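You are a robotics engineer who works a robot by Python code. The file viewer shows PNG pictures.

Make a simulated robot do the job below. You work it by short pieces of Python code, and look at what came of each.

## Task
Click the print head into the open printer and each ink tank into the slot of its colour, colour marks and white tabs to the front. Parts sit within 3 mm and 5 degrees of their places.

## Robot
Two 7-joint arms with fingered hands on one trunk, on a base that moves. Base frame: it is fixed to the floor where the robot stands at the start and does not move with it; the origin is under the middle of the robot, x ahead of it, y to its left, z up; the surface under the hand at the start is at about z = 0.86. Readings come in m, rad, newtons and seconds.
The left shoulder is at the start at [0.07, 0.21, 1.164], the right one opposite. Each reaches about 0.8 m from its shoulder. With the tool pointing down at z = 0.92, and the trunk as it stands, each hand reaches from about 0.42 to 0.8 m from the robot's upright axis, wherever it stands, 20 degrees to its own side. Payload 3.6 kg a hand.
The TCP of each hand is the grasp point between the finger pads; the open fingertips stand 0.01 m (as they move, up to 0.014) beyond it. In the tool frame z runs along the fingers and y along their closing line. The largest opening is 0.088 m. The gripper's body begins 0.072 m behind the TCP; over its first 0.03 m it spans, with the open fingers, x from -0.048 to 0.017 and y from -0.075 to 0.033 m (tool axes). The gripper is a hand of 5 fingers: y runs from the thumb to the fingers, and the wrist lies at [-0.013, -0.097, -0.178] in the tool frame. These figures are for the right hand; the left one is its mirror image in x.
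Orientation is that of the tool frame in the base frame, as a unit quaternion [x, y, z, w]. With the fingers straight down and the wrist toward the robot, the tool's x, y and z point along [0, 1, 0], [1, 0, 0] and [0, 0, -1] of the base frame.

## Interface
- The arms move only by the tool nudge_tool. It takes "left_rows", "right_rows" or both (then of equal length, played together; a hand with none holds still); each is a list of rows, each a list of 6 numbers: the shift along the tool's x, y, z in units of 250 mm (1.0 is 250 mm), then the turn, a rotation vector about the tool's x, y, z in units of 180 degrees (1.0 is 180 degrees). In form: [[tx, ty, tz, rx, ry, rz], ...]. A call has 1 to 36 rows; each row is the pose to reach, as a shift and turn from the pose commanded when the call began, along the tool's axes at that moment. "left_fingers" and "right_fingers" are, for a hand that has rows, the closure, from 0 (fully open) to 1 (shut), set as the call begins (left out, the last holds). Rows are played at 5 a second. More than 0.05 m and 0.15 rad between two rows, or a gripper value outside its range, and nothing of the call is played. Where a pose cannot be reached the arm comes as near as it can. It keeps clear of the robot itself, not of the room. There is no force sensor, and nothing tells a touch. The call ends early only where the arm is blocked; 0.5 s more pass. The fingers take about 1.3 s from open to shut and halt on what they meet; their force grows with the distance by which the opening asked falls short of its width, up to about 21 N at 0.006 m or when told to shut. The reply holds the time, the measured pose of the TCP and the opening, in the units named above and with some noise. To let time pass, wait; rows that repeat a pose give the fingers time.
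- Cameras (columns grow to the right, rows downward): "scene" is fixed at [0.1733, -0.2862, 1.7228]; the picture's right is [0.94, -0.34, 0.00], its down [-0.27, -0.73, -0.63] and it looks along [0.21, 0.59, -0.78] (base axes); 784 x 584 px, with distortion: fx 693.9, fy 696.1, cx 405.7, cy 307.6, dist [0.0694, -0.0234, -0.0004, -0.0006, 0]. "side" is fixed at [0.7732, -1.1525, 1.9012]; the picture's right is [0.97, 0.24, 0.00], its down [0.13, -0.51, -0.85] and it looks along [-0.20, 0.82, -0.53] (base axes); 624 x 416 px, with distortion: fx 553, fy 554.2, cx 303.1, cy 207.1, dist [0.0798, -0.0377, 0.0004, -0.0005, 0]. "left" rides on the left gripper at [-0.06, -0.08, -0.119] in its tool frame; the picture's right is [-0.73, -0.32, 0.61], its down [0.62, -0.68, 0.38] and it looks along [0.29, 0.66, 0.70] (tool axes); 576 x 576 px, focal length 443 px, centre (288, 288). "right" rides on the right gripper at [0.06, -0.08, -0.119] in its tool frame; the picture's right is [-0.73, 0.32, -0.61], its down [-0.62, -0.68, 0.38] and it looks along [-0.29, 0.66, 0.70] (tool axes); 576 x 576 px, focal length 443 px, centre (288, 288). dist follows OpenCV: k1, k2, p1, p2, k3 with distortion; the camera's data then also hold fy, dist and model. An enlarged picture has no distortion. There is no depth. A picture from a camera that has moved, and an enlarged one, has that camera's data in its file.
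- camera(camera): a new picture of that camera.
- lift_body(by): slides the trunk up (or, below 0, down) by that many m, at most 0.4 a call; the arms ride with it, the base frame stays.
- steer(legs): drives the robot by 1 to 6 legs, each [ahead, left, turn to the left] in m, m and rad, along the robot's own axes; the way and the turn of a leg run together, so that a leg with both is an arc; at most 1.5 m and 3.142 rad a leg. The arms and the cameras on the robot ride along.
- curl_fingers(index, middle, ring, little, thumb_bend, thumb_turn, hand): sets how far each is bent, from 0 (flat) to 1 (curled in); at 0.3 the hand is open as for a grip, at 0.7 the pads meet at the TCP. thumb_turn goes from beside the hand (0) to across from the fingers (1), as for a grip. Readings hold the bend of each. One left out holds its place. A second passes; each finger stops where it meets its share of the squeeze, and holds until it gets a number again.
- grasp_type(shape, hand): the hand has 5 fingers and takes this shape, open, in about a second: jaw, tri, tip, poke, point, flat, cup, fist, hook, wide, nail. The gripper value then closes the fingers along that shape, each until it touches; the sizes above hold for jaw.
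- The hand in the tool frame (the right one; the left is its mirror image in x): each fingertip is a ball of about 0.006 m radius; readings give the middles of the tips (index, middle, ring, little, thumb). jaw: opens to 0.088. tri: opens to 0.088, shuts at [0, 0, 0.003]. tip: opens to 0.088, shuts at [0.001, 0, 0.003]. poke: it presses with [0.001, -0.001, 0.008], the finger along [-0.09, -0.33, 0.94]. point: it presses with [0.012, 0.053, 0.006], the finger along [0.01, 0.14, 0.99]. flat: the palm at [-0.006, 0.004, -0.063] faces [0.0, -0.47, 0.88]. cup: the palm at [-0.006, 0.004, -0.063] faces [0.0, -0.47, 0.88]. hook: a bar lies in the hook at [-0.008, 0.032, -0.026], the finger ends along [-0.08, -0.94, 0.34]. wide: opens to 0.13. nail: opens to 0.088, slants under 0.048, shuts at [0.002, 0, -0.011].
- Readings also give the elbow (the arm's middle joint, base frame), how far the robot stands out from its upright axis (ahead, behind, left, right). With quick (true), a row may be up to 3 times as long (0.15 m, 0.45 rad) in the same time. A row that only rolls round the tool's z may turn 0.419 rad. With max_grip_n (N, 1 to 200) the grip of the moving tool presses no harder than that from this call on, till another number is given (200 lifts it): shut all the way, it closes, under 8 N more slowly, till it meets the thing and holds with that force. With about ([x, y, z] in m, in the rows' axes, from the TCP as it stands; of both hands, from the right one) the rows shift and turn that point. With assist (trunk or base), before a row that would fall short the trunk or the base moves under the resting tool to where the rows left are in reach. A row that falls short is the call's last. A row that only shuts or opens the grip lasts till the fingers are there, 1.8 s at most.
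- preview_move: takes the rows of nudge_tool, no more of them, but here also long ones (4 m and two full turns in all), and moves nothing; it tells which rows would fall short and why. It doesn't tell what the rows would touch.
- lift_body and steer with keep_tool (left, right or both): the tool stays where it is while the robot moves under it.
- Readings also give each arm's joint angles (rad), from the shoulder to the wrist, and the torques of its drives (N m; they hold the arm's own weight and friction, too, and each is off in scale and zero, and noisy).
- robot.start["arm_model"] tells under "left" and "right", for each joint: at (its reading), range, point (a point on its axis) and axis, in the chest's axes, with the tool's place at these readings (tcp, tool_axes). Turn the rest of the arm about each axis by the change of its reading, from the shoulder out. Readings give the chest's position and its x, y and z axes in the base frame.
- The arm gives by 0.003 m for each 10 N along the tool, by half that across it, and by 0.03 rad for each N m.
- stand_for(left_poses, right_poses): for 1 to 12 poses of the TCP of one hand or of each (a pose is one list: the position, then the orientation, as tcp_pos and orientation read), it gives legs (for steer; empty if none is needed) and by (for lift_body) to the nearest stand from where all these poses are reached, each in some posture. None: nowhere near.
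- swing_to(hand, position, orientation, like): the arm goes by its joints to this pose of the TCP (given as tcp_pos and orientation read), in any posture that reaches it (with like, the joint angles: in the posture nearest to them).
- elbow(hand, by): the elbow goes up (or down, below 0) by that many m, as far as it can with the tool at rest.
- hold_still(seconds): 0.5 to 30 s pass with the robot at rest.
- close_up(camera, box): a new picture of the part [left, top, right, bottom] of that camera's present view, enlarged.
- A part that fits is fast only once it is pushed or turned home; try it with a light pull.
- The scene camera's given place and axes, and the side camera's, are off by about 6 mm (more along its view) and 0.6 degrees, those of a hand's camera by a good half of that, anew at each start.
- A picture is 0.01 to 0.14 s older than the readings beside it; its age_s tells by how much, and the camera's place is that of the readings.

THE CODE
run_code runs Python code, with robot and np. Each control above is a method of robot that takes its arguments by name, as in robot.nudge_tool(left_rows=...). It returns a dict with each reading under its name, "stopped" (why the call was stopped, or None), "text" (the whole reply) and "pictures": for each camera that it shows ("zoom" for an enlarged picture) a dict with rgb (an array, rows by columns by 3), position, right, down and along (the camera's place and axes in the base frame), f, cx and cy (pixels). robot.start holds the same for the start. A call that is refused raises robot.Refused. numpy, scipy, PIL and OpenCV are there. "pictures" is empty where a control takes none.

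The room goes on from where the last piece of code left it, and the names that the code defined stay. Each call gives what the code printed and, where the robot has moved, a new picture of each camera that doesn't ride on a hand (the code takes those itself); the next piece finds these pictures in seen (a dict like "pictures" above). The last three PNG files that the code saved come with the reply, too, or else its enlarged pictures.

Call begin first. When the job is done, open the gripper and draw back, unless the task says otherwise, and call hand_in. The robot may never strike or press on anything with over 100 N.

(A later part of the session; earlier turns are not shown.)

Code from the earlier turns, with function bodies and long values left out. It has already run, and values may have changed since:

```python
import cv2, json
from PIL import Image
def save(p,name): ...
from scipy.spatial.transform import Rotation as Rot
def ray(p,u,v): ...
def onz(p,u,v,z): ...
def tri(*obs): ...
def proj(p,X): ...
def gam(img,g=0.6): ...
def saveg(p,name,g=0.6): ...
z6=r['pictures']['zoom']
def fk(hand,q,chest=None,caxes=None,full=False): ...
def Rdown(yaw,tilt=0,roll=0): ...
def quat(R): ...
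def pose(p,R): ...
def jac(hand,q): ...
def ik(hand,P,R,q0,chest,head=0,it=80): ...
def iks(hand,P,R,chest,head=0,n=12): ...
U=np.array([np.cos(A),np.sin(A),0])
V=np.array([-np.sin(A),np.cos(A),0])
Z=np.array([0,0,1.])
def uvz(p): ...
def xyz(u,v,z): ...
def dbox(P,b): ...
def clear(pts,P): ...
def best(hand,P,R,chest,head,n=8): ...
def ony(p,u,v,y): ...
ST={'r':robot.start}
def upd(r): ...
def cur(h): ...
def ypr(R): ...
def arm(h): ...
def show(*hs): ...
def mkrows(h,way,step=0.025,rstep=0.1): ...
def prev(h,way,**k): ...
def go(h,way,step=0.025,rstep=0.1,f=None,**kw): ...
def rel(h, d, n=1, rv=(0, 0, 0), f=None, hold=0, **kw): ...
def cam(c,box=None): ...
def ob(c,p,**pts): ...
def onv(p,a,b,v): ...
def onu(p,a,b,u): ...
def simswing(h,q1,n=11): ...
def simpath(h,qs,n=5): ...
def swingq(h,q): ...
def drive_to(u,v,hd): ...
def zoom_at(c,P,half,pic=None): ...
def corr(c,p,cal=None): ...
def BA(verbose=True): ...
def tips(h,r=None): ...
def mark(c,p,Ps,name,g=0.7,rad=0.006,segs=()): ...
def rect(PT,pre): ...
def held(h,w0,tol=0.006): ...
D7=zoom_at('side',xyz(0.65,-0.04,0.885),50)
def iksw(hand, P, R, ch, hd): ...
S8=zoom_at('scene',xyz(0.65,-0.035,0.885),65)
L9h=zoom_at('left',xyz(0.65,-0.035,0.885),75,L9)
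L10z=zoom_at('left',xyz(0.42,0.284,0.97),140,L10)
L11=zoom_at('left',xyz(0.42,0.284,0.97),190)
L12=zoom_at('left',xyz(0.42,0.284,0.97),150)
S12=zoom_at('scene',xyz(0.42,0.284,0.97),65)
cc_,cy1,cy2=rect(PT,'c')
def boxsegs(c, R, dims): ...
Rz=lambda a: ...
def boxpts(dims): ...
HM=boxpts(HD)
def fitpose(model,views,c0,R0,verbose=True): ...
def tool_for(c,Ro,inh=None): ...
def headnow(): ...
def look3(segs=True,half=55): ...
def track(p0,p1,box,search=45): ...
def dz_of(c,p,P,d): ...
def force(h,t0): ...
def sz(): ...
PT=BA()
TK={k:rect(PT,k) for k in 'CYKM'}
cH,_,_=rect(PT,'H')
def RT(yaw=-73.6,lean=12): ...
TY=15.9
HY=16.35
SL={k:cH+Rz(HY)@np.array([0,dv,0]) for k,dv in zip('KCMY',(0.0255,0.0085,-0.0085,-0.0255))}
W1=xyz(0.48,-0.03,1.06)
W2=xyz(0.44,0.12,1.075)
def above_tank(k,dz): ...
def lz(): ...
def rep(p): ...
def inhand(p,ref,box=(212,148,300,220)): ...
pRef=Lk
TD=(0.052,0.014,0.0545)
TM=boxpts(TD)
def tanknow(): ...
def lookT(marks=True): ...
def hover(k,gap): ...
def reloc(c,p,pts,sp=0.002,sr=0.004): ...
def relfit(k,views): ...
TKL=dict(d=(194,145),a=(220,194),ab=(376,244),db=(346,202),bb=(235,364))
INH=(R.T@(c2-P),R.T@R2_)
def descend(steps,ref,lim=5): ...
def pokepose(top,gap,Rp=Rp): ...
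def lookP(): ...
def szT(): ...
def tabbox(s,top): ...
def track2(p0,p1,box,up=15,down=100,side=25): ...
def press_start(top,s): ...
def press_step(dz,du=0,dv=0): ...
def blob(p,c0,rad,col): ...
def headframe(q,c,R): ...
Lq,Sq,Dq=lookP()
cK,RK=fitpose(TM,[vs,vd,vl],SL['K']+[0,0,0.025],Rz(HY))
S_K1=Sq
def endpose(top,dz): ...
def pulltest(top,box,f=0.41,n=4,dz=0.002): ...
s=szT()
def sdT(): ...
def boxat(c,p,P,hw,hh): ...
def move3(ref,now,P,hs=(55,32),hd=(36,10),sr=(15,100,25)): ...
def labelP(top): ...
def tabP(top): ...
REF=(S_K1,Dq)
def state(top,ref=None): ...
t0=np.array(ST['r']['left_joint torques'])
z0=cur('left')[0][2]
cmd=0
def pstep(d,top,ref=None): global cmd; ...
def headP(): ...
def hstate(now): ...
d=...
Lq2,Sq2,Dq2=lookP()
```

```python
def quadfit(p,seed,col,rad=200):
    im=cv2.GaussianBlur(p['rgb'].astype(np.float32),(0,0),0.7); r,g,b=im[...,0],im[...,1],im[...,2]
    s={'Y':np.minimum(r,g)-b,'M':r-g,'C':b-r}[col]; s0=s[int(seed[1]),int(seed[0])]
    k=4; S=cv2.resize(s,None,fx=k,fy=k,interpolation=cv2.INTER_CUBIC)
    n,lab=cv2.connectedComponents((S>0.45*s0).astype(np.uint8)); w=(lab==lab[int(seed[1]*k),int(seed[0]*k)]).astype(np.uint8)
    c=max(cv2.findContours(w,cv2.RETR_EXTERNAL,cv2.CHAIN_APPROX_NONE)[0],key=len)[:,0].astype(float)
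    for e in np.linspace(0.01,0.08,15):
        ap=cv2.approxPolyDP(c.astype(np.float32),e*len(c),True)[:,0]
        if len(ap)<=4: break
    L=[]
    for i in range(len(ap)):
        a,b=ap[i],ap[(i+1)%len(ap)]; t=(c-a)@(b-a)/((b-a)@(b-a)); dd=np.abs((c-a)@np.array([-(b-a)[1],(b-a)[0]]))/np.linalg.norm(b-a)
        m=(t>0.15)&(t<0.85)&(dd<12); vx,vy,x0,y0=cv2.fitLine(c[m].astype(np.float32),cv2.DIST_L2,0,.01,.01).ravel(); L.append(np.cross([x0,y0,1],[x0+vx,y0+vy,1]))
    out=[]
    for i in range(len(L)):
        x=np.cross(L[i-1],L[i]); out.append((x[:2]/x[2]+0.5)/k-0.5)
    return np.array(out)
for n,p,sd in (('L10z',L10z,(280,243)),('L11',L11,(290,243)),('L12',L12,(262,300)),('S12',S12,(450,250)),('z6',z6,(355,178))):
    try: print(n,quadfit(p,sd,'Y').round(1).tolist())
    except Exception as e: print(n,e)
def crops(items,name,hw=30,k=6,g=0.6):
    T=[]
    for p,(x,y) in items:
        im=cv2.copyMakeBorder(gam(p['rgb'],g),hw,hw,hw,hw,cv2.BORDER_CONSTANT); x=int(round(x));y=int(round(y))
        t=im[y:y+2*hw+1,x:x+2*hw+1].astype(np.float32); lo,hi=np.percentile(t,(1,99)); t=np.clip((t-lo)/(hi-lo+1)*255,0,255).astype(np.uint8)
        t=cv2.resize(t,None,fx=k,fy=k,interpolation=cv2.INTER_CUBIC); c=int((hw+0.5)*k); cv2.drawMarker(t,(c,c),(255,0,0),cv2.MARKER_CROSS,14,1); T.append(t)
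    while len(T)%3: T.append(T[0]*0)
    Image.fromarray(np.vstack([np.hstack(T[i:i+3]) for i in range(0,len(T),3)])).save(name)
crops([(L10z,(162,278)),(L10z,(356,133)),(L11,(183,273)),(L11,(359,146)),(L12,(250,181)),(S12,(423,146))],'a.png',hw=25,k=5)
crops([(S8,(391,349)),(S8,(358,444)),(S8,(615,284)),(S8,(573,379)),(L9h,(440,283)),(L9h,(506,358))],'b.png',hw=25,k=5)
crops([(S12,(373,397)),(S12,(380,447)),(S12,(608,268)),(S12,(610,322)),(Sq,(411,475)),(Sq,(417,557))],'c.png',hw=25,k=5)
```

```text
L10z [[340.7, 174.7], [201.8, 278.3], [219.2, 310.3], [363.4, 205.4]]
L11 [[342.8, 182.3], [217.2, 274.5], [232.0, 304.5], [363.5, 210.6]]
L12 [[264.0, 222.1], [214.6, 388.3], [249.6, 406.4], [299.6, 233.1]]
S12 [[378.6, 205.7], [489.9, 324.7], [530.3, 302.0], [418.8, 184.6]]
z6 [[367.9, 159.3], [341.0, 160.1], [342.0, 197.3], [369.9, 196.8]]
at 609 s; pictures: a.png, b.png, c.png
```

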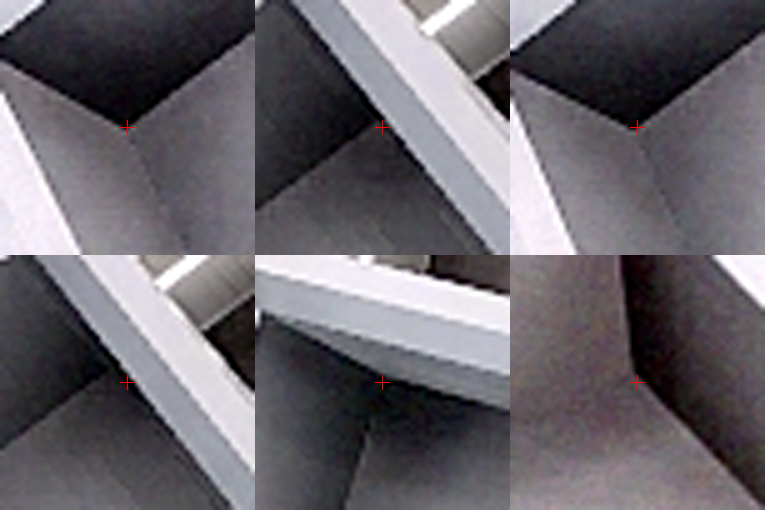

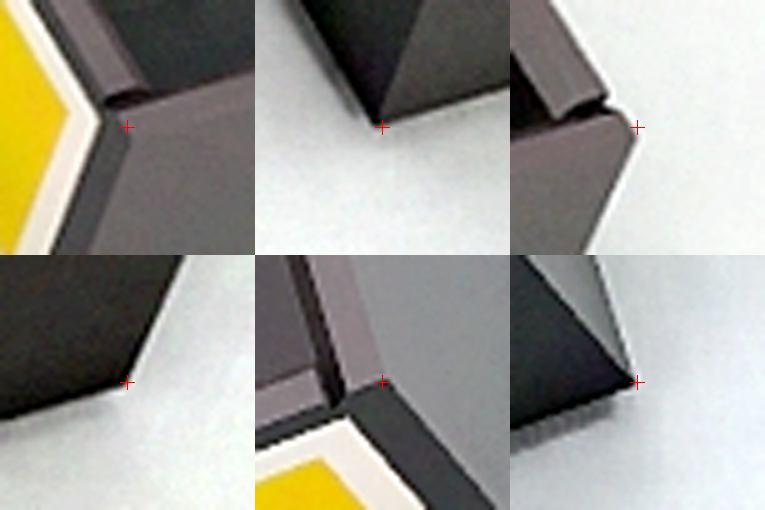

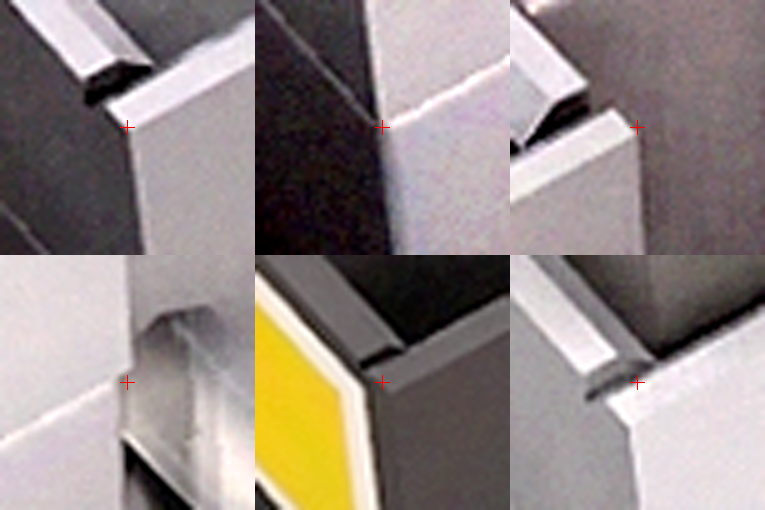

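```python
q10=reloc('left',L10z,dict(ca=(212,461),cb=(114,258),cc=(338,84),cd=(493,274),cdb=(548,338),cab=(308,489)))
q11=reloc('left',L11,dict(cb=(139,254),cc=(340,98),cd=(493,283),cdb=(535,335),cab=(314,467)))
q12=reloc('left',L12,dict(cc=(215,150),cd=(441,206),ca=(356,547),cdb=(500,253),cab=(434,533)))
qs=corr('scene',S12); qd=corr('side',z6)
def sh(n,*o): X,e=tri(*o); print(n,uvz(X),np.round(np.array(e)*1000,2)); return X
sh('g1',(q10,219.2,310.3),(q11,232,304.5),(q12,249.6,406.4),(qs,378.6,205.7),(qd,341,160.1))
sh('g2',(q10,201.8,278.3),(q11,217.2,274.5),(qs,418.8,184.6),(qd,367.9,159.3))
sh('g3',(q10,340.7,174.7),(q11,342.8,182.3),(q12,264,222.1))
sh('g4',(q10,363.4,205.4),(q11,363.5,210.6),(q12,299.6,233.1))
sh('floor corner',(q10,162,278),(q11,183,273),(qs,422,143))
def zline(q,P,uv):
    o,d=ray(q,*uv); t=((P-o)[:2]@d[:2])/(d[:2]@d[:2]); return o[2]+t*d[2]
def vlen(q,P,a,b):
    X=onz(q,*a,P[2]); g=proj(q,X-[0,0,0.03])-proj(q,X); hs=np.linspace(0,0.07,701); e=[np.linalg.norm(proj(q,X-[0,0,h])-b) for h in hs]; return hs[np.argmin(e)].round(4),round(min(e),2)
print('rim to seam',vlen(qs,PT['cd'],(373.5,397.3),(380,447.2)),vlen(qs,PT['cc'],(608,269),(610,320)))
q8=corr('scene',S8); print('head h',vlen(q8,PT['h2d'],(391.3,351),(357.5,443.5)),vlen(q8,PT['h2c'],(615,286),(573,379)),vlen(corr('left',L9h),PT['h2d'],(441,283),(506,358)),vlen(corr('side',D7),PT['h2d'],(234,197),(231,266)))
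print('rim',uvz(cc_),'head top',uvz(cH))
```

```text
reloc left [-0.4  0.4 -0. ] [-0.02  0.02 -0.06] rms mm 0.12
 reloc left [-0.1  0.4  0.2] [-0.14  0.07 -0.04] rms mm 0.2
 reloc left [-0.1 -0.4  0.2] [ 0.05 -0.18  0.03] rms mm 0.12
g1 [0.4319 0.3088 0.9615] [0.05 0.24 0.17 0.16 0.29]
g2 [0.4437 0.3087 0.9616] [0.1  0.25 0.02 0.32]
g3 [0.4422 0.2589 0.9634] [0.19 0.18 0.02]
g4 [0.4306 0.2591 0.9631] [0.16 0.17 0.06]
floor corner [0.452  0.3194 0.9623] [0.07 0.04 0.1 ]
rim to seam (np.float64(0.0181), np.float64(0.25)) (np.float64(0.0183), np.float64(0.86))
head h (np.float64(0.0399), np.float64(1.76)) (np.float64(0.04), np.float64(0.03)) (np.float64(0.0398), np.float64(0.69)) (np.float64(0.0414), np.float64(1.14))
rim [0.4225 0.2841 0.9793] head top [0.4224 0.2845 1.0029]
at 609 s; pictures: none, as the robot has not moved
```

```python
c2,R2_=fitpose(HM,[('scene',Sq2,dict(c=(615,357),d=(407,462),a=(246,300)),1),('side',Dq2,dict(c=(361,237),d=(250,240),a=(250,181)),0.6),('raw',reloc('left',Lq2,dict(cd=(336,92),ca=(485,276),cb=(306,410),cab=(547,306),cbb=(392,410))),dict(d=(293,86),c=(170,204),b=(265,390)),1)],cH,Rz(HY))
wall=c2+R2_@np.array([0,-0.0343,0]); print(uvz(wall))
Rp17=Rdown(HY,-8)
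go('left',[(xyz(0.42,0.26,1.07),Rdown(-30)),pokepose(wall,0.04,Rp17)]); go('left',[pokepose(wall,0.004,Rp17)],step=0.008); show('left'); print(np.array([uvz(t) for t in tips('left')]))
Lp,Sp,Dp=lookP()
```

```text
reloc left [-1.7 -0.3 -1.4] [ 0.31 -0.12 -0.09] rms mm 0.56
fit [0.4227 0.2856 1.0042] yaw,pitch,roll [16.03 -0.69 -2.65] res mm [ 0.3 -1.1  0.1  0.8  0.2 -0.8 -0.  -0.1  0.3 -0.1  0.7  0.  -0.2  0.4  0.7 -1.   0.9 -0.5]
[0.4221 0.2514 1.0058]
left uvz [0.4222 0.2535 1.0167] ypr [16.47 -8.35 -0.06] w 0.0 elb [0.078 0.377 1.335] q [ 1.28  1.93 -1.89  2.18  0.39 -0.49  1.25] {'paper': 0.142, 'printer': 0.057, 'wall': 0.072, 'table': 0.187}
t 616.8 base [-0.003, -0.1291, 0.048] chest [0.001, -0.1257, 1.3197]
[[0.4227 0.2515 1.0136]
 [0.4136 0.2614 1.0554]
 [0.4098 0.2745 1.0613]
 [0.4086 0.2842 1.0672]
 [0.4146 0.2488 1.0506]]
at 619 s; pictures: scene, side, a.png, b.png, c.png
```

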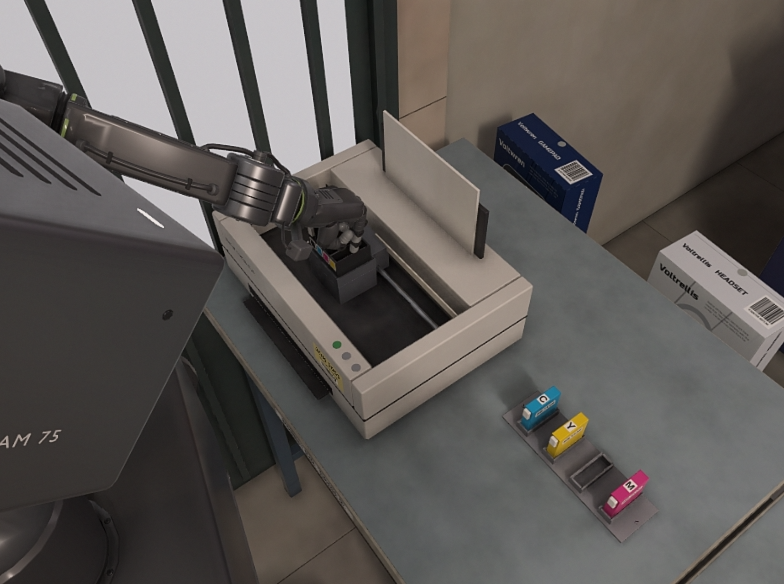

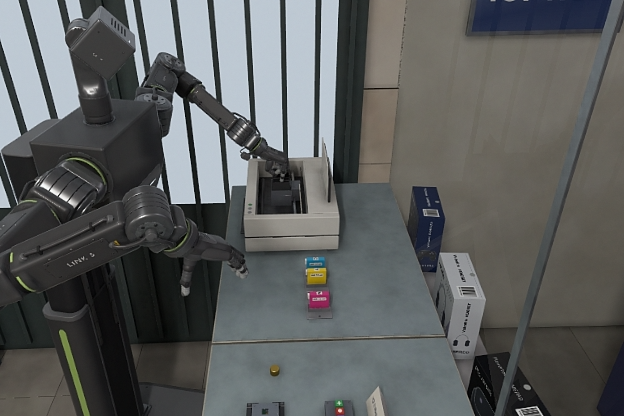

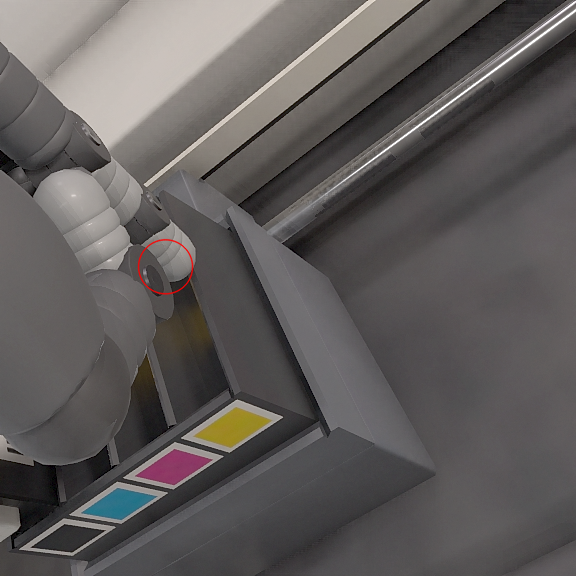

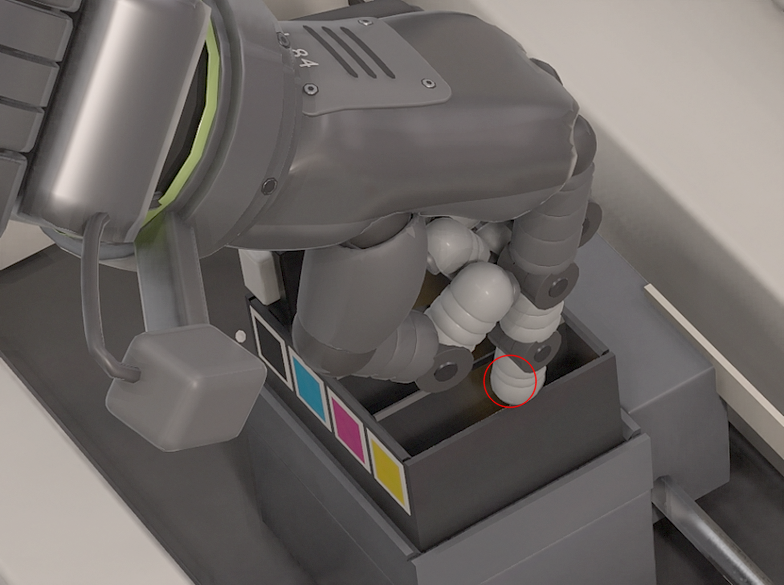

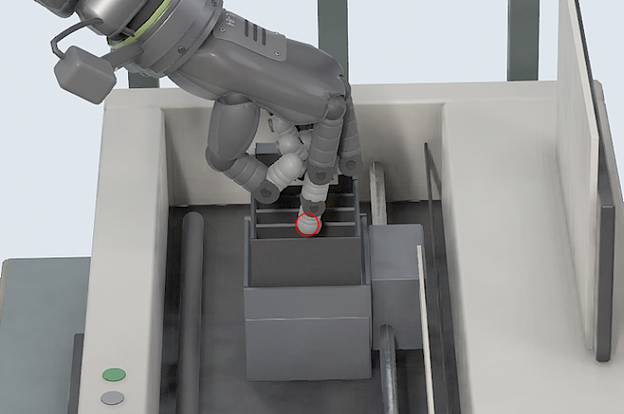

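```python
t0=np.array(ST['r']['left_joint torques']); z0=cur('left')[0][2]; cmd=0
for k in range(8):
    d=[0,-0.0003,-0.002]; rel('left',d,n=2,hold=1); cmd+=d[2]; F=force('left',t0); lag=(cur('left')[0][2]-z0-cmd)*1000
    print('cmd %.0f lag %.1f'%(cmd*1000,lag),hstate((szT(),)),'F',F,uvz(tips('left')[0]))
    if F[2]<-17 or lag>8.5: break
Lp,Sp,Dp=lookP()
```

```text
cmd -2 lag 0.9 [(array([3.48, 0.94]), 0.96), (array([1.9 , 0.72]), 0.87)] F [ 0.2  0.2 -0.2] [0.4229 0.2508 1.0125]
cmd -4 lag 1.8 [(array([3.48, 0.94]), 0.96), (array([1.85, 0.74]), 0.79)] F [-1.8  0.   1.3] [0.4219 0.2521 1.0114]
cmd -6 lag 2.9 [(array([3.49, 0.92]), 0.96), (array([1.88, 0.71]), 0.75)] F [-1.1  0.6 -2.4] [0.4224 0.2501 1.0104]
cmd -8 lag 3.5 [(array([2.46, 0.42]), 0.98), (array([1.58, 0.36]), 0.69)] F [ 0.1 -0.  -5.4] [0.4226 0.2498 1.01  ]
cmd -10 lag 2.8 [(array([ 0.75, -0.48]), 0.98), (array([ 0.34, -0.36]), 0.45)] F [-0.6  2.4 -4.3] [0.4224 0.2483 1.0071]
cmd -12 lag 4.9 [(array([ 0.73, -0.49]), 0.98), (array([ 0.37, -0.4 ]), 0.42)] F [ 2.6  1.  -9.9] [0.4218 0.2481 1.0072]
cmd -14 lag 7.7 [(array([-0.15, -0.25]), 0.99), (array([0.21, 0.02]), 0.38)] F [  3.5  -0.2 -17.2] [0.4223 0.2488 1.0081]
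at 636 s; pictures: scene, side, a.png, b.png, c.png
```

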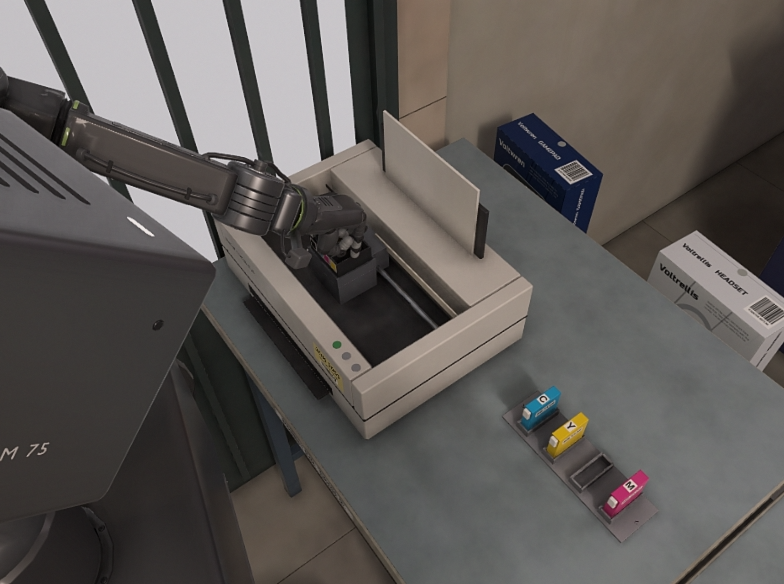

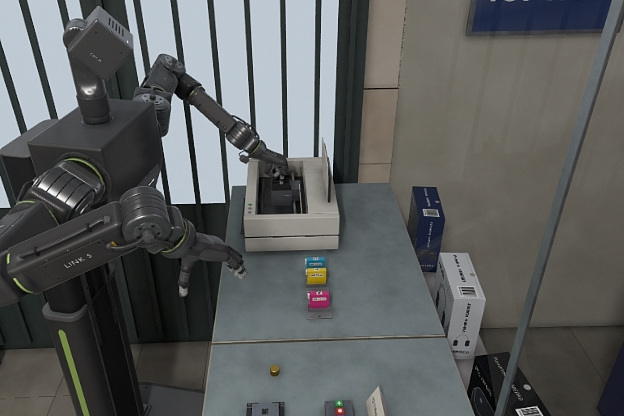

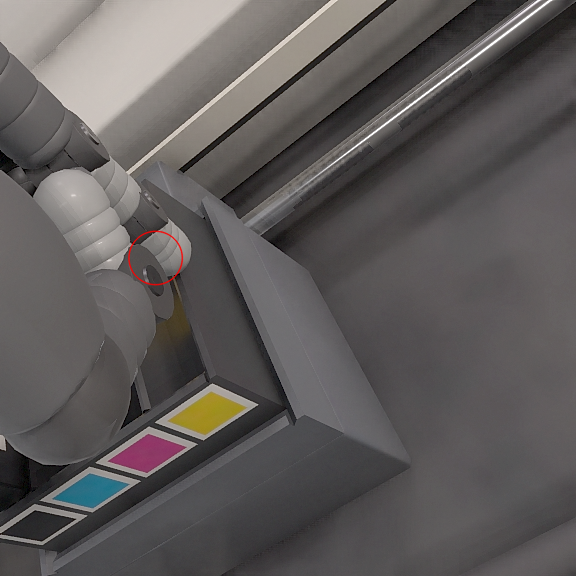

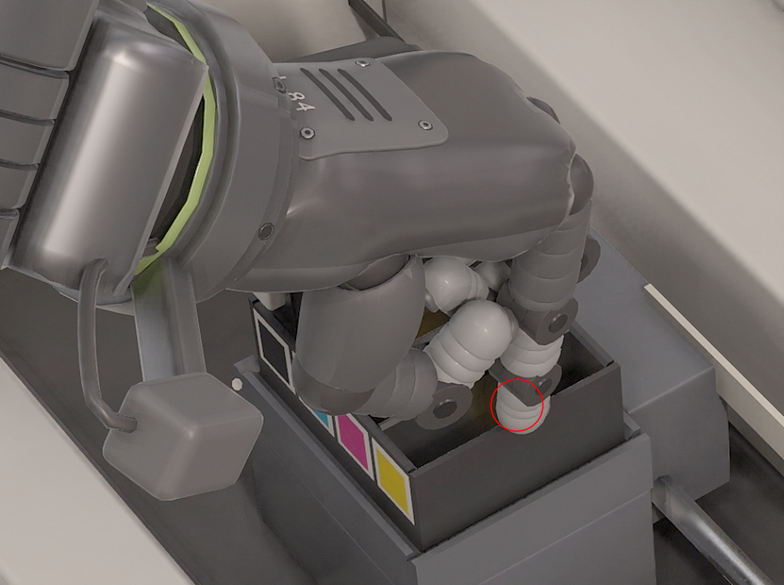

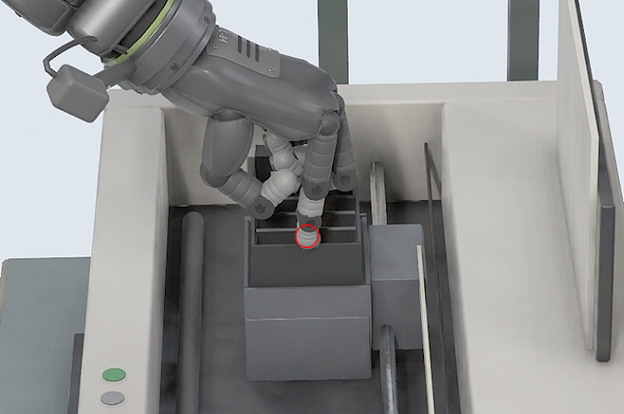

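```python
rel('left',[0,0,0.012],n=4); rel('left',[0,0,0.055],n=4)
go('left',[(xyz(0.425,0.22,1.08),Rdown(-30)),(W2,RT())]); show('left')
now=(szT(),sdT()); print('head',hstate(now),'tank K',state(cK)[:3])
r=upd(robot.grasp_type(shape='tri',hand='left'))
go('left',[(W1,RT()),(xyz(0.51,-0.06,1.0),None)],f=0.66); show('left')
go('left',[above_tank('C',0.018)],step=0.012); show('left'); print(ST['r']['left_fingertips'])
p=lz(); mark('left',p,list(tips('left')[[0,1,4]]),'a.png',segs=boxsegs(TK['C'][0],Rz(TY),TD)[1])
s=zoom_at('scene',xyz(0.46,0.03,0.98),100); saveg(s,'b.png',0.7)
```

```text
left uvz [0.438  0.1202 1.0745] ypr [-73.57   0.03  11.84] w 0.0 elb [0.171 0.364 1.322] q [ 0.97  1.64 -1.22  2.01  2.04 -0.85 -1.28] {'paper': 0.075, 'printer': 0.122, 'wall': 0.084, 'table': 0.252}
t 645.3 base [-0.003, -0.1291, 0.048] chest [0.0018, -0.1251, 1.3178]
head [(array([-0.22, -0.33]), 0.98), (array([ 0.26, -0.05]), 0.98)] tank K (array([-0.  , -0.8 ,  0.23]), array([ 0.07, -0.71,  0.13]), [0.98, 0.39, 0.99, 0.99])
left uvz [ 0.5117 -0.0595  0.9998] ypr [-73.67   0.21  12.33] w 0.0294 elb [0.3   0.261 1.226] q [ 1.    1.   -1.27  1.75  1.52 -0.82 -0.8 ] {'paper': 0.07, 'printer': 0.072, 'wall': 0.185, 'table': 0.179}
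t 652.7 base [-0.003, -0.1291, 0.048] chest [0.0022, -0.1257, 1.3201]
left uvz [ 0.5128 -0.0517  0.9376] ypr [-74.24   0.34  11.87] w 0.0294 elb [0.3   0.252 1.197] q [ 0.89  0.94 -1.28  1.62  1.54 -0.73 -0.95] {'paper': 0.057, 'printer': 0.024, 'wall': 0.195, 'table': 0.117}
t 654.8 base [-0.003, -0.1291, 0.048] chest [0.0023, -0.1256, 1.3201]
[[-0.0068, 0.0202, 0.0044], [0.0069, 0.0212, 0.003], [0.0208, -0.006, -0.046], [0.0305, -0.0064, -0.052], [-0.0001, -0.0226, 0.0014]]
at 657 s; pictures: scene, side, a.png, b.png
```

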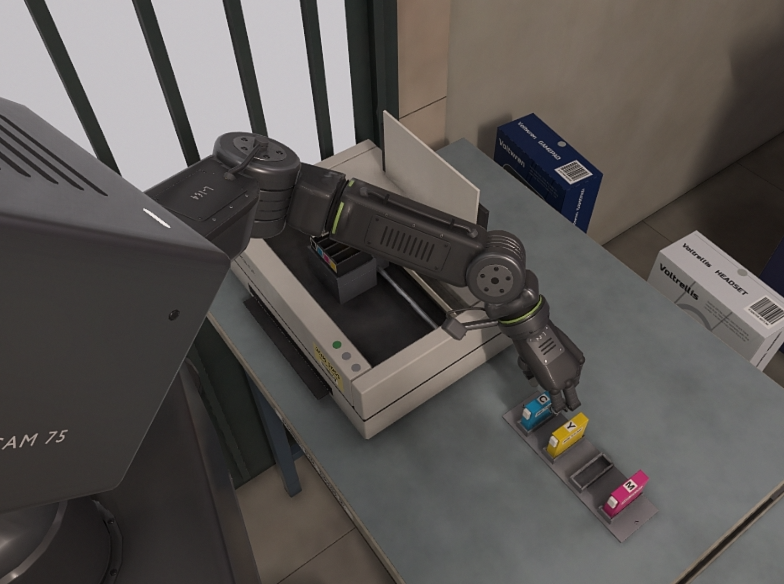

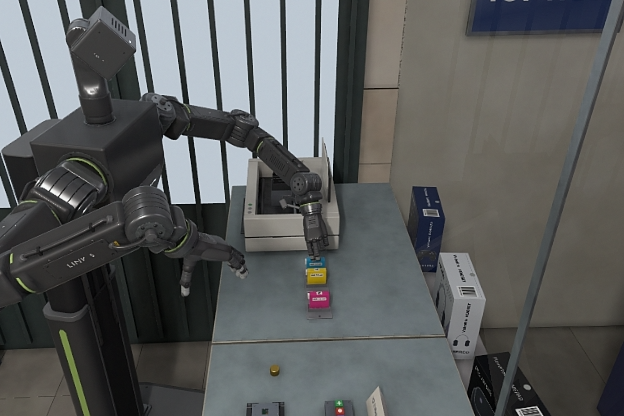

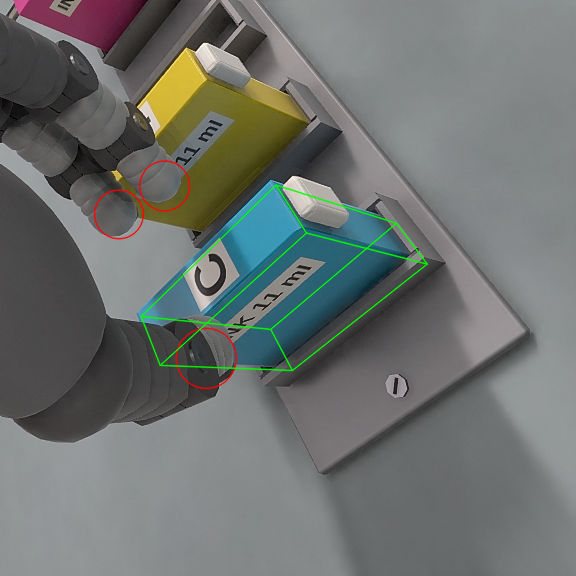

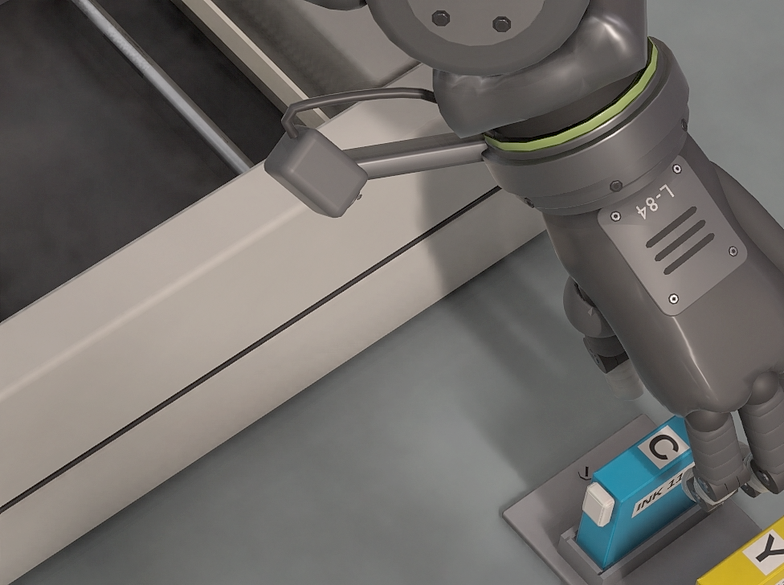

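```python
def pick(k,depth=0.0065,f=0.88):
    go('left',[above_tank(k,-depth)],step=0.008); show('left')
    rel('left',[0,0,0],f=f,hold=6); pA=lz(); print(ST['r']['left_gripper_width'],np.array(ST['r']['left_fingertips'])[[0,1,4]].ravel())
    rel('left',[0,0,0.006],n=3,hold=4); ok=inhand(lz(),pA)
    if ok: rel('left',[0,0,0.012],n=4); ok=inhand(lz(),pA)
    if ok: rel('left',[0,0,0.05],n=6,hold=1); ok=inhand(lz(),pA)
    show('left'); P,R=cur('left')
    Lk=lz(); Sk=zoom_at('scene',P-[0,0,0.02],65); Dk=zoom_at('side',P-[0,0,0.02],50)
    saveg(Lk,'a.png',0.7); saveg(Sk,'b.png',0.7); saveg(Dk,'c.png',0.7); return Lk,Sk,Dk
Lk,Sk,Dk=pick('C')
```

```text
left uvz [ 0.5131 -0.0508  0.9126] ypr [-73.82   0.06  11.83] w 0.0294 elb [0.296 0.247 1.191] q [ 0.88  0.92 -1.32  1.57  1.56 -0.67 -0.99] {'paper': 0.057, 'printer': 0.011, 'wall': 0.2, 'table': 0.091}
t 660.2 base [-0.003, -0.1291, 0.048] chest [0.0029, -0.1254, 1.3186]
0.0122 [-0.0084  0.0106  0.0037  0.0077  0.0104  0.0035  0.0004 -0.0117  0.0015]
  in-hand shift px [1.  2.2] 0.98 w 0.0101
  in-hand shift px [0.9 3.8] 0.95 w 0.0097
  in-hand shift px [-0.2  0.9] 0.68 w 0.0106
left uvz [ 0.5122 -0.051   0.9815] ypr [-73.92   0.19  11.85] w 0.0106 elb [0.3   0.262 1.22 ] q [ 0.97  1.   -1.28  1.72  1.54 -0.79 -0.86] {'paper': 0.059, 'printer': 0.052, 'wall': 0.184, 'table': 0.16}
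t 671.6 base [-0.003, -0.1291, 0.048] chest [0.003, -0.1254, 1.3186]
at 674 s; pictures: scene, side, a.png, b.png, c.png
```

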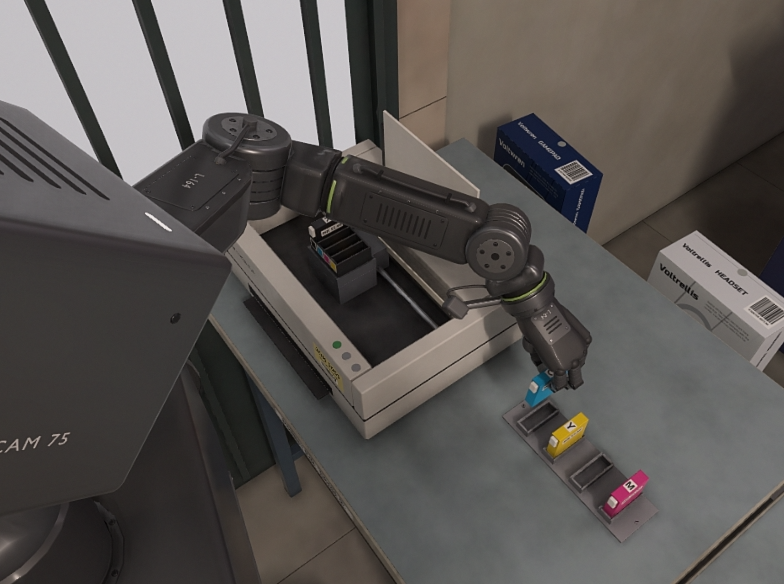

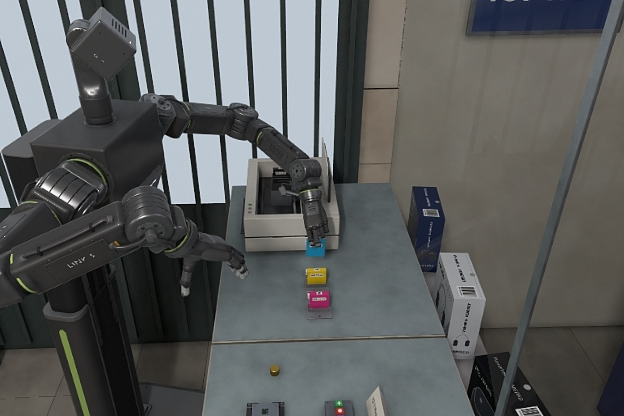

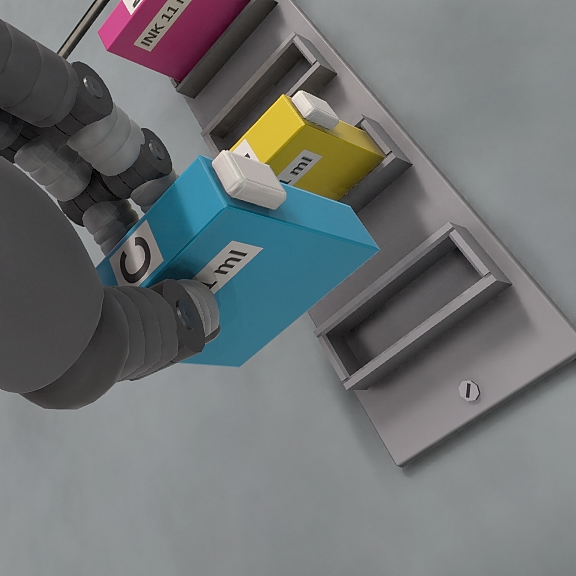

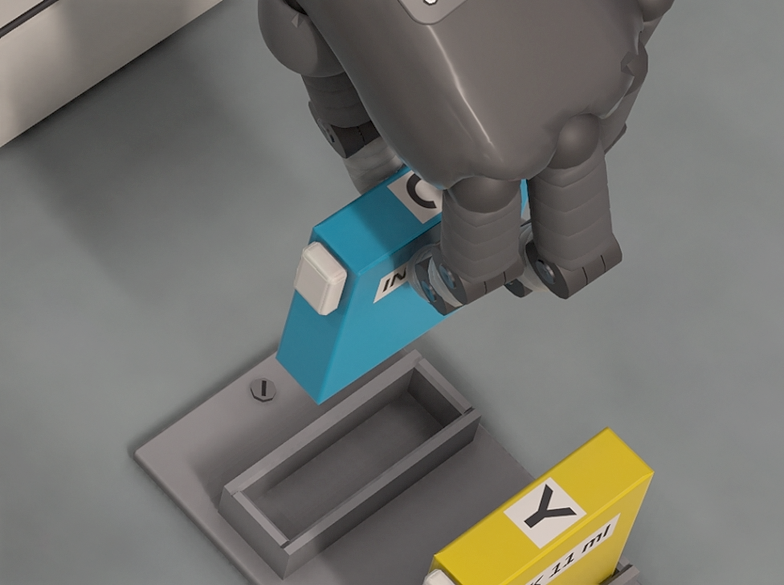

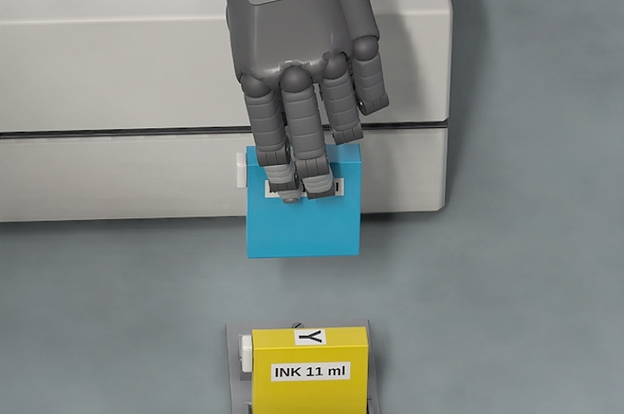

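```python
def fit_inhand(vl,vs,vd):
    global INH,pRef,TKL
    P,R=cur('left'); c2,R2_=fitpose(TM,[('left',Lk,vl,1),('scene',Sk,vs,0.7),('side',Dk,vd,0.5)],P+[0,0,0.008],Rz(TY))
    INH=(R.T@(c2-P),R.T@R2_); pRef=Lk; TKL=vl; print(INH[0])
def tabshift(p,ref,box=(226,160,272,200)):
    d,s=track(ref,p,box,25); d2,s2=track(ref,p,(222,243,252,275),25); print('  shift px',d.round(1),round(s,2),d2.round(1),round(s2,2),'w',ST['r']['left_gripper_width']); return np.linalg.norm(d2)<8 and s2>0.6
def carry(k):
    for P_ in [np.r_[cur('left')[0][:2],1.04]+0.01*V,xyz(0.46,0.04,1.07),xyz(0.43,0.17,1.075)]:
        go('left',[(P_,RT())],step=0.016)
        if not tabshift(lz(),pRef): print('CHECK'); return False
    go('left',[hover(k,0.02)],step=0.016); go('left',[hover(k,0.006)],step=0.007); show('left'); print('slot',uvz(SL[k])); return True
fit_inhand(dict(d=(199,155),a=(226,204),ab=(380,249),db=(350,207),bb=(240,367)),dict(a=(314,227),d=(359,273),ab=(276,358),db=(319,405)),dict(a=(247,146),b=(360,143),c=(361,162),d=(247,165),db=(248,257),cb=(359,255)))
def carry(k,last=0.006):
    for P_ in [np.r_[cur('left')[0][:2],1.04]+0.01*V,xyz(0.46,0.04,1.07),xyz(0.43,0.17,1.075)]:
        go('left',[(P_,RT())],step=0.016)
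        if not tabshift(lz(),pRef): print('CHECK'); return False
    # stay on the free side, then go above the neighbour's top before moving over the slot
    go('left',[hover(k,0.034)],step=0.016); show('left'); print('slot',uvz(SL[k])); return True
ok=carry('C')
La,Sa,Da=lookT(); tabshift(La,pRef)
```

```text
fit [ 0.5118 -0.0526  0.9878] yaw,pitch,roll [16.1   0.61  1.5 ] res mm [-0.5  0.5 -0.5  0.9 -0.3  0.7 -0.4  0.1 -0.5  0.5  0.1  0.5  0.4  0.7 -0.4  0.8 -0.2  0.7 -0.7 -0.2 -0.7  0.1 -0.5 -0.  -0.4 -0.3 -1.1  0.1 -1.
  0.2]
[ 0.0009  0.0016 -0.0062]
  shift px [0.3 4.9] 0.88 [0.5 3.9] 0.92 w 0.0094
  shift px [2.4 8. ] 0.86 [1.5 4.7] 0.85 w 0.0092
  shift px [2.8 8.1] 0.84 [2.  4.8] 0.87 w 0.0092
left uvz [0.4233 0.2936 1.0858] ypr [-73.98  -1.64  12.18] w 0.0092 elb [0.12  0.371 1.35 ] q [ 0.96  1.83 -1.3   1.6   2.47 -1.15 -1.93] {'paper': 0.094, 'printer': 0.133, 'wall': 0.06, 'table': 0.263}
t 688.3 base [-0.003, -0.1291, 0.048] chest [0.0008, -0.1255, 1.3146]
slot [0.4225 0.293  1.0029]
pred top [0.4229 0.2921 1.0921] bottom [0.4226 0.2919 1.0376] [16.03  0.27 -0.29]
  shift px [2.9 8. ] 0.75 [2.2 4.9] 0.9 w 0.0092
at 690 s; pictures: scene, side, a.png, b.png, c.png
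```

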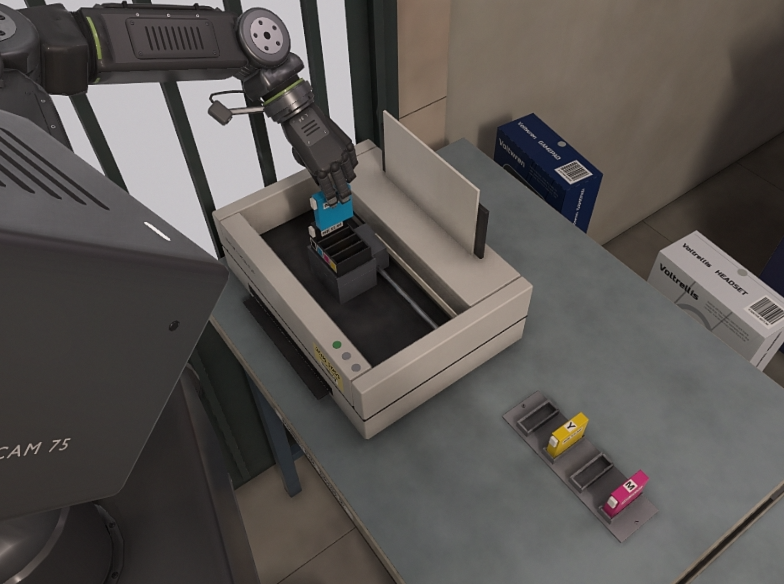

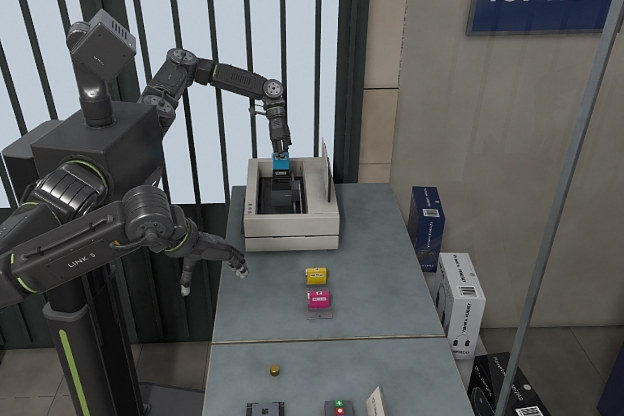

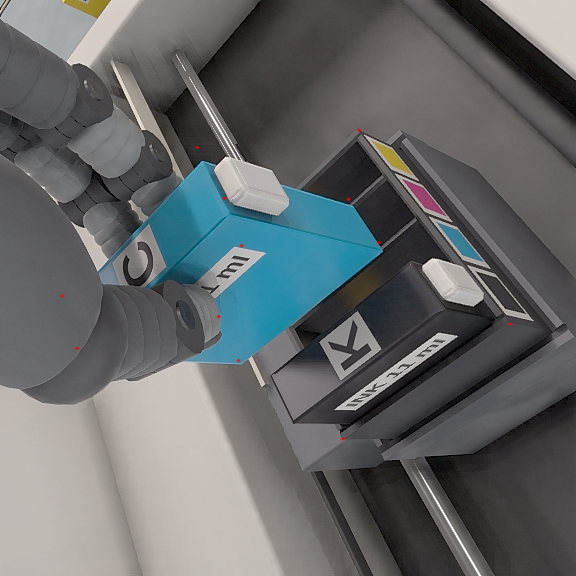

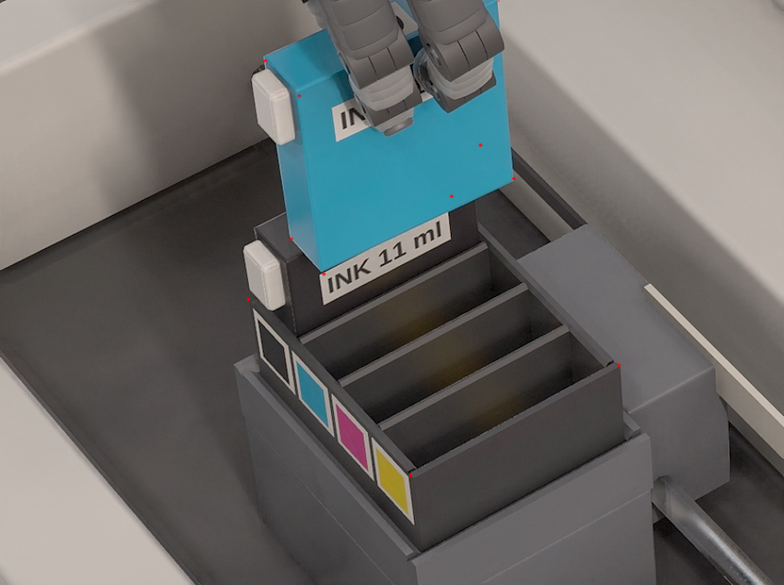

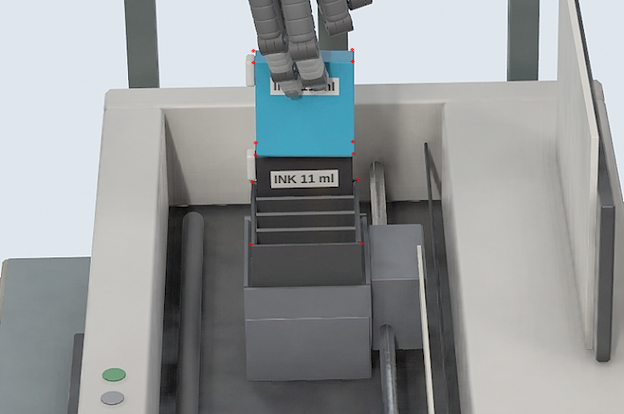

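```python
SS=dict(Ha=(249,301),Hd=(411,475),Hc=(619,366)); DS=dict(Hc=(361,242),Hd=(250,245))
TKL=dict(d=(202,160),a=(229,212),ab=(382,251),db=(353,205),bb=(240,364))
c2,R2_=relfit('C',[('left',La,dict(Hd=(362,131),Ha=(512,321),Hb=(344,437),cd=(404,131),cb=(385,459)),TKL,1),
 ('scene',Sa,SS,dict(a=(264,57),d=(299,92),ab=(291,237),db=(323,272),cb=(514,178)),0.8),
 ('side',Da,DS,dict(d=(255,66),c=(353,64),db=(258,157),cb=(354,154),b=(353,50)),0.5)])
def correct(k,c2,R2_,gap,n=3,bias=(0,0)):
    global INH
    P,R=cur('left'); INH=(R.T@(c2-P),R.T@R2_); Pt,Rt=hover(k,gap); Pt=Pt+xyz(bias[0],bias[1],0)
    d=uvz(Pt-P); rv=np.degrees(uvz(Rot.from_matrix(Rt@R.T).as_rotvec())); print('corr',d,rv.round(2))
    rel('left',[d[0],d[1],0],n=2,rv=rv); rel('left',[0,0,d[2]],n=n,hold=2)
pRef=La
correct('C',c2,R2_,0.004,n=8); show('left')
La,Sa,Da=lookT(); tabshift(La,pRef)
```

```text
reloc left [-0.6  0.9 -1.5] [ 0.21 -0.25 -0.28] rms mm 0.31
 reloc scene [-0.1 -0.2 -0.1] [ 0. -0.  0.] rms mm 0.15
 reloc side [0.1 0.  0. ] [-0.  0.  0.] rms mm 0.36
1 bottom - slot mm [ 0.8  0.7 35.5] rot deg (u,v,z) [-1.59  0.68 -1.63]
2 bottom - slot mm [ 1.6  1.7 32.3] rot deg (u,v,z) [-0.47  0.15 -0.98]
3 bottom - slot mm [ 1.4  0.  33.7] rot deg (u,v,z) [-0.85  0.48 -1.38]
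corr [-0.0018 -0.0007 -0.0297] [ 0.84 -0.49  1.38]
left uvz [0.4221 0.2937 1.0551] ypr [-72.59  -0.7   12.79] w 0.0092 elb [0.126 0.373 1.345] q [ 0.94  1.82 -1.37  1.61  2.48 -1.05 -1.97] {'paper': 0.093, 'printer': 0.103, 'wall': 0.064, 'table': 0.233}
t 695.8 base [-0.003, -0.1291, 0.048] chest [0.0009, -0.1257, 1.3146]
pred top [0.4231 0.2939 1.0605] bottom [0.4232 0.2939 1.006 ] [16.37 -0.12  0.08]
  shift px [ 0. -0.] 0.98 [ 0. -0.] 1.0 w 0.0092
at 698 s; pictures: scene, side, a.png, b.png, c.png
```

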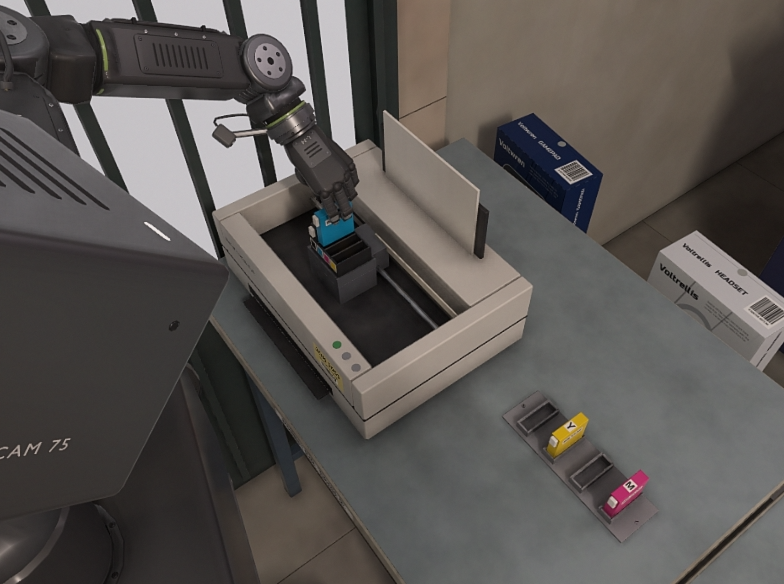

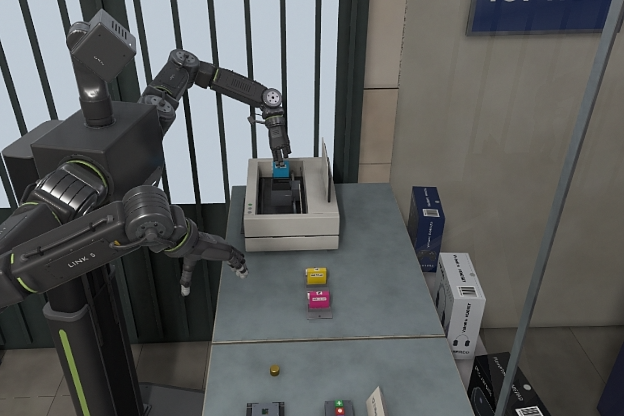

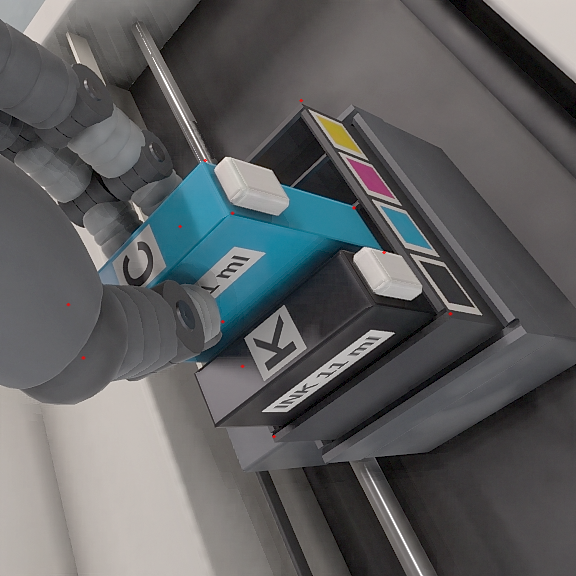

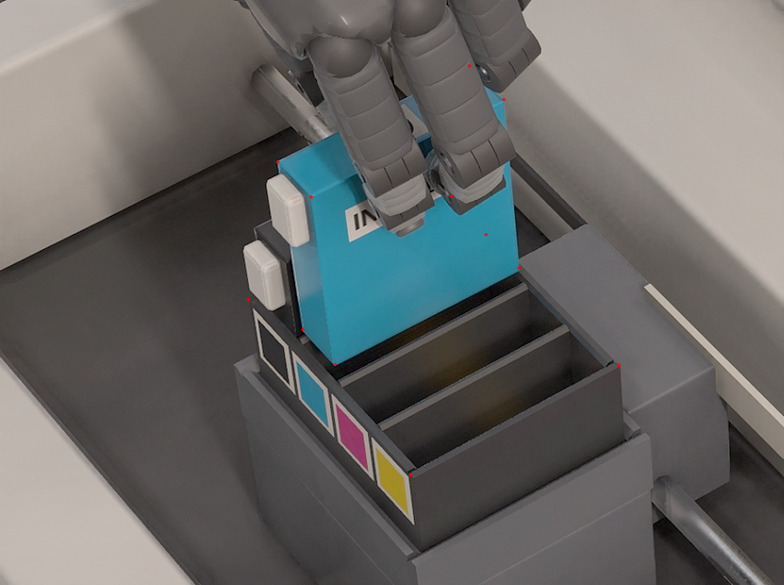

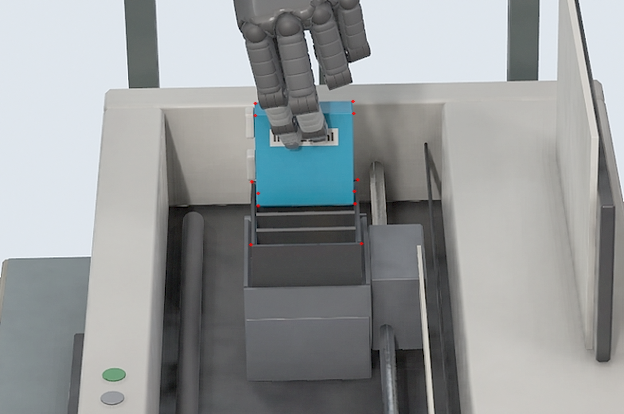

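```python
c2,R2_=relfit('C',[('left',La,dict(Hd=(306,105),Ha=(454,310),Hb=(276,441),cd=(355,106),cb=(325,463),ca=(526,327)),TKL,1),
 ('scene',Sa,SS,dict(a=(277,162),d=(310,197),ab=(303,330),db=(334,365),cb=(519,268)),0.8),
 ('side',Da,DS,dict(d=(255,116),c=(352,114),db=(258,207),cb=(354,204),b=(352,101)),0.5)])
```

```text
reloc left [-0.6  1.8 -0.7] [ 0.74 -0.23 -0.3 ] rms mm 0.55
 reloc scene [-0.1 -0.2 -0.1] [ 0. -0.  0.] rms mm 0.15
 reloc side [0.1 0.  0. ] [-0.  0.  0.] rms mm 0.36
1 bottom - slot mm [0.4 0.  5.2] rot deg (u,v,z) [-0.9   0.4  -0.82]
2 bottom - slot mm [1.  1.7 2.3] rot deg (u,v,z) [ 0.01 -0.32 -0.32]
3 bottom - slot mm [ 0.6 -0.3  4. ] rot deg (u,v,z) [-0.34  0.12 -0.62]
at 698 s; pictures: none, as the robot has not moved
```

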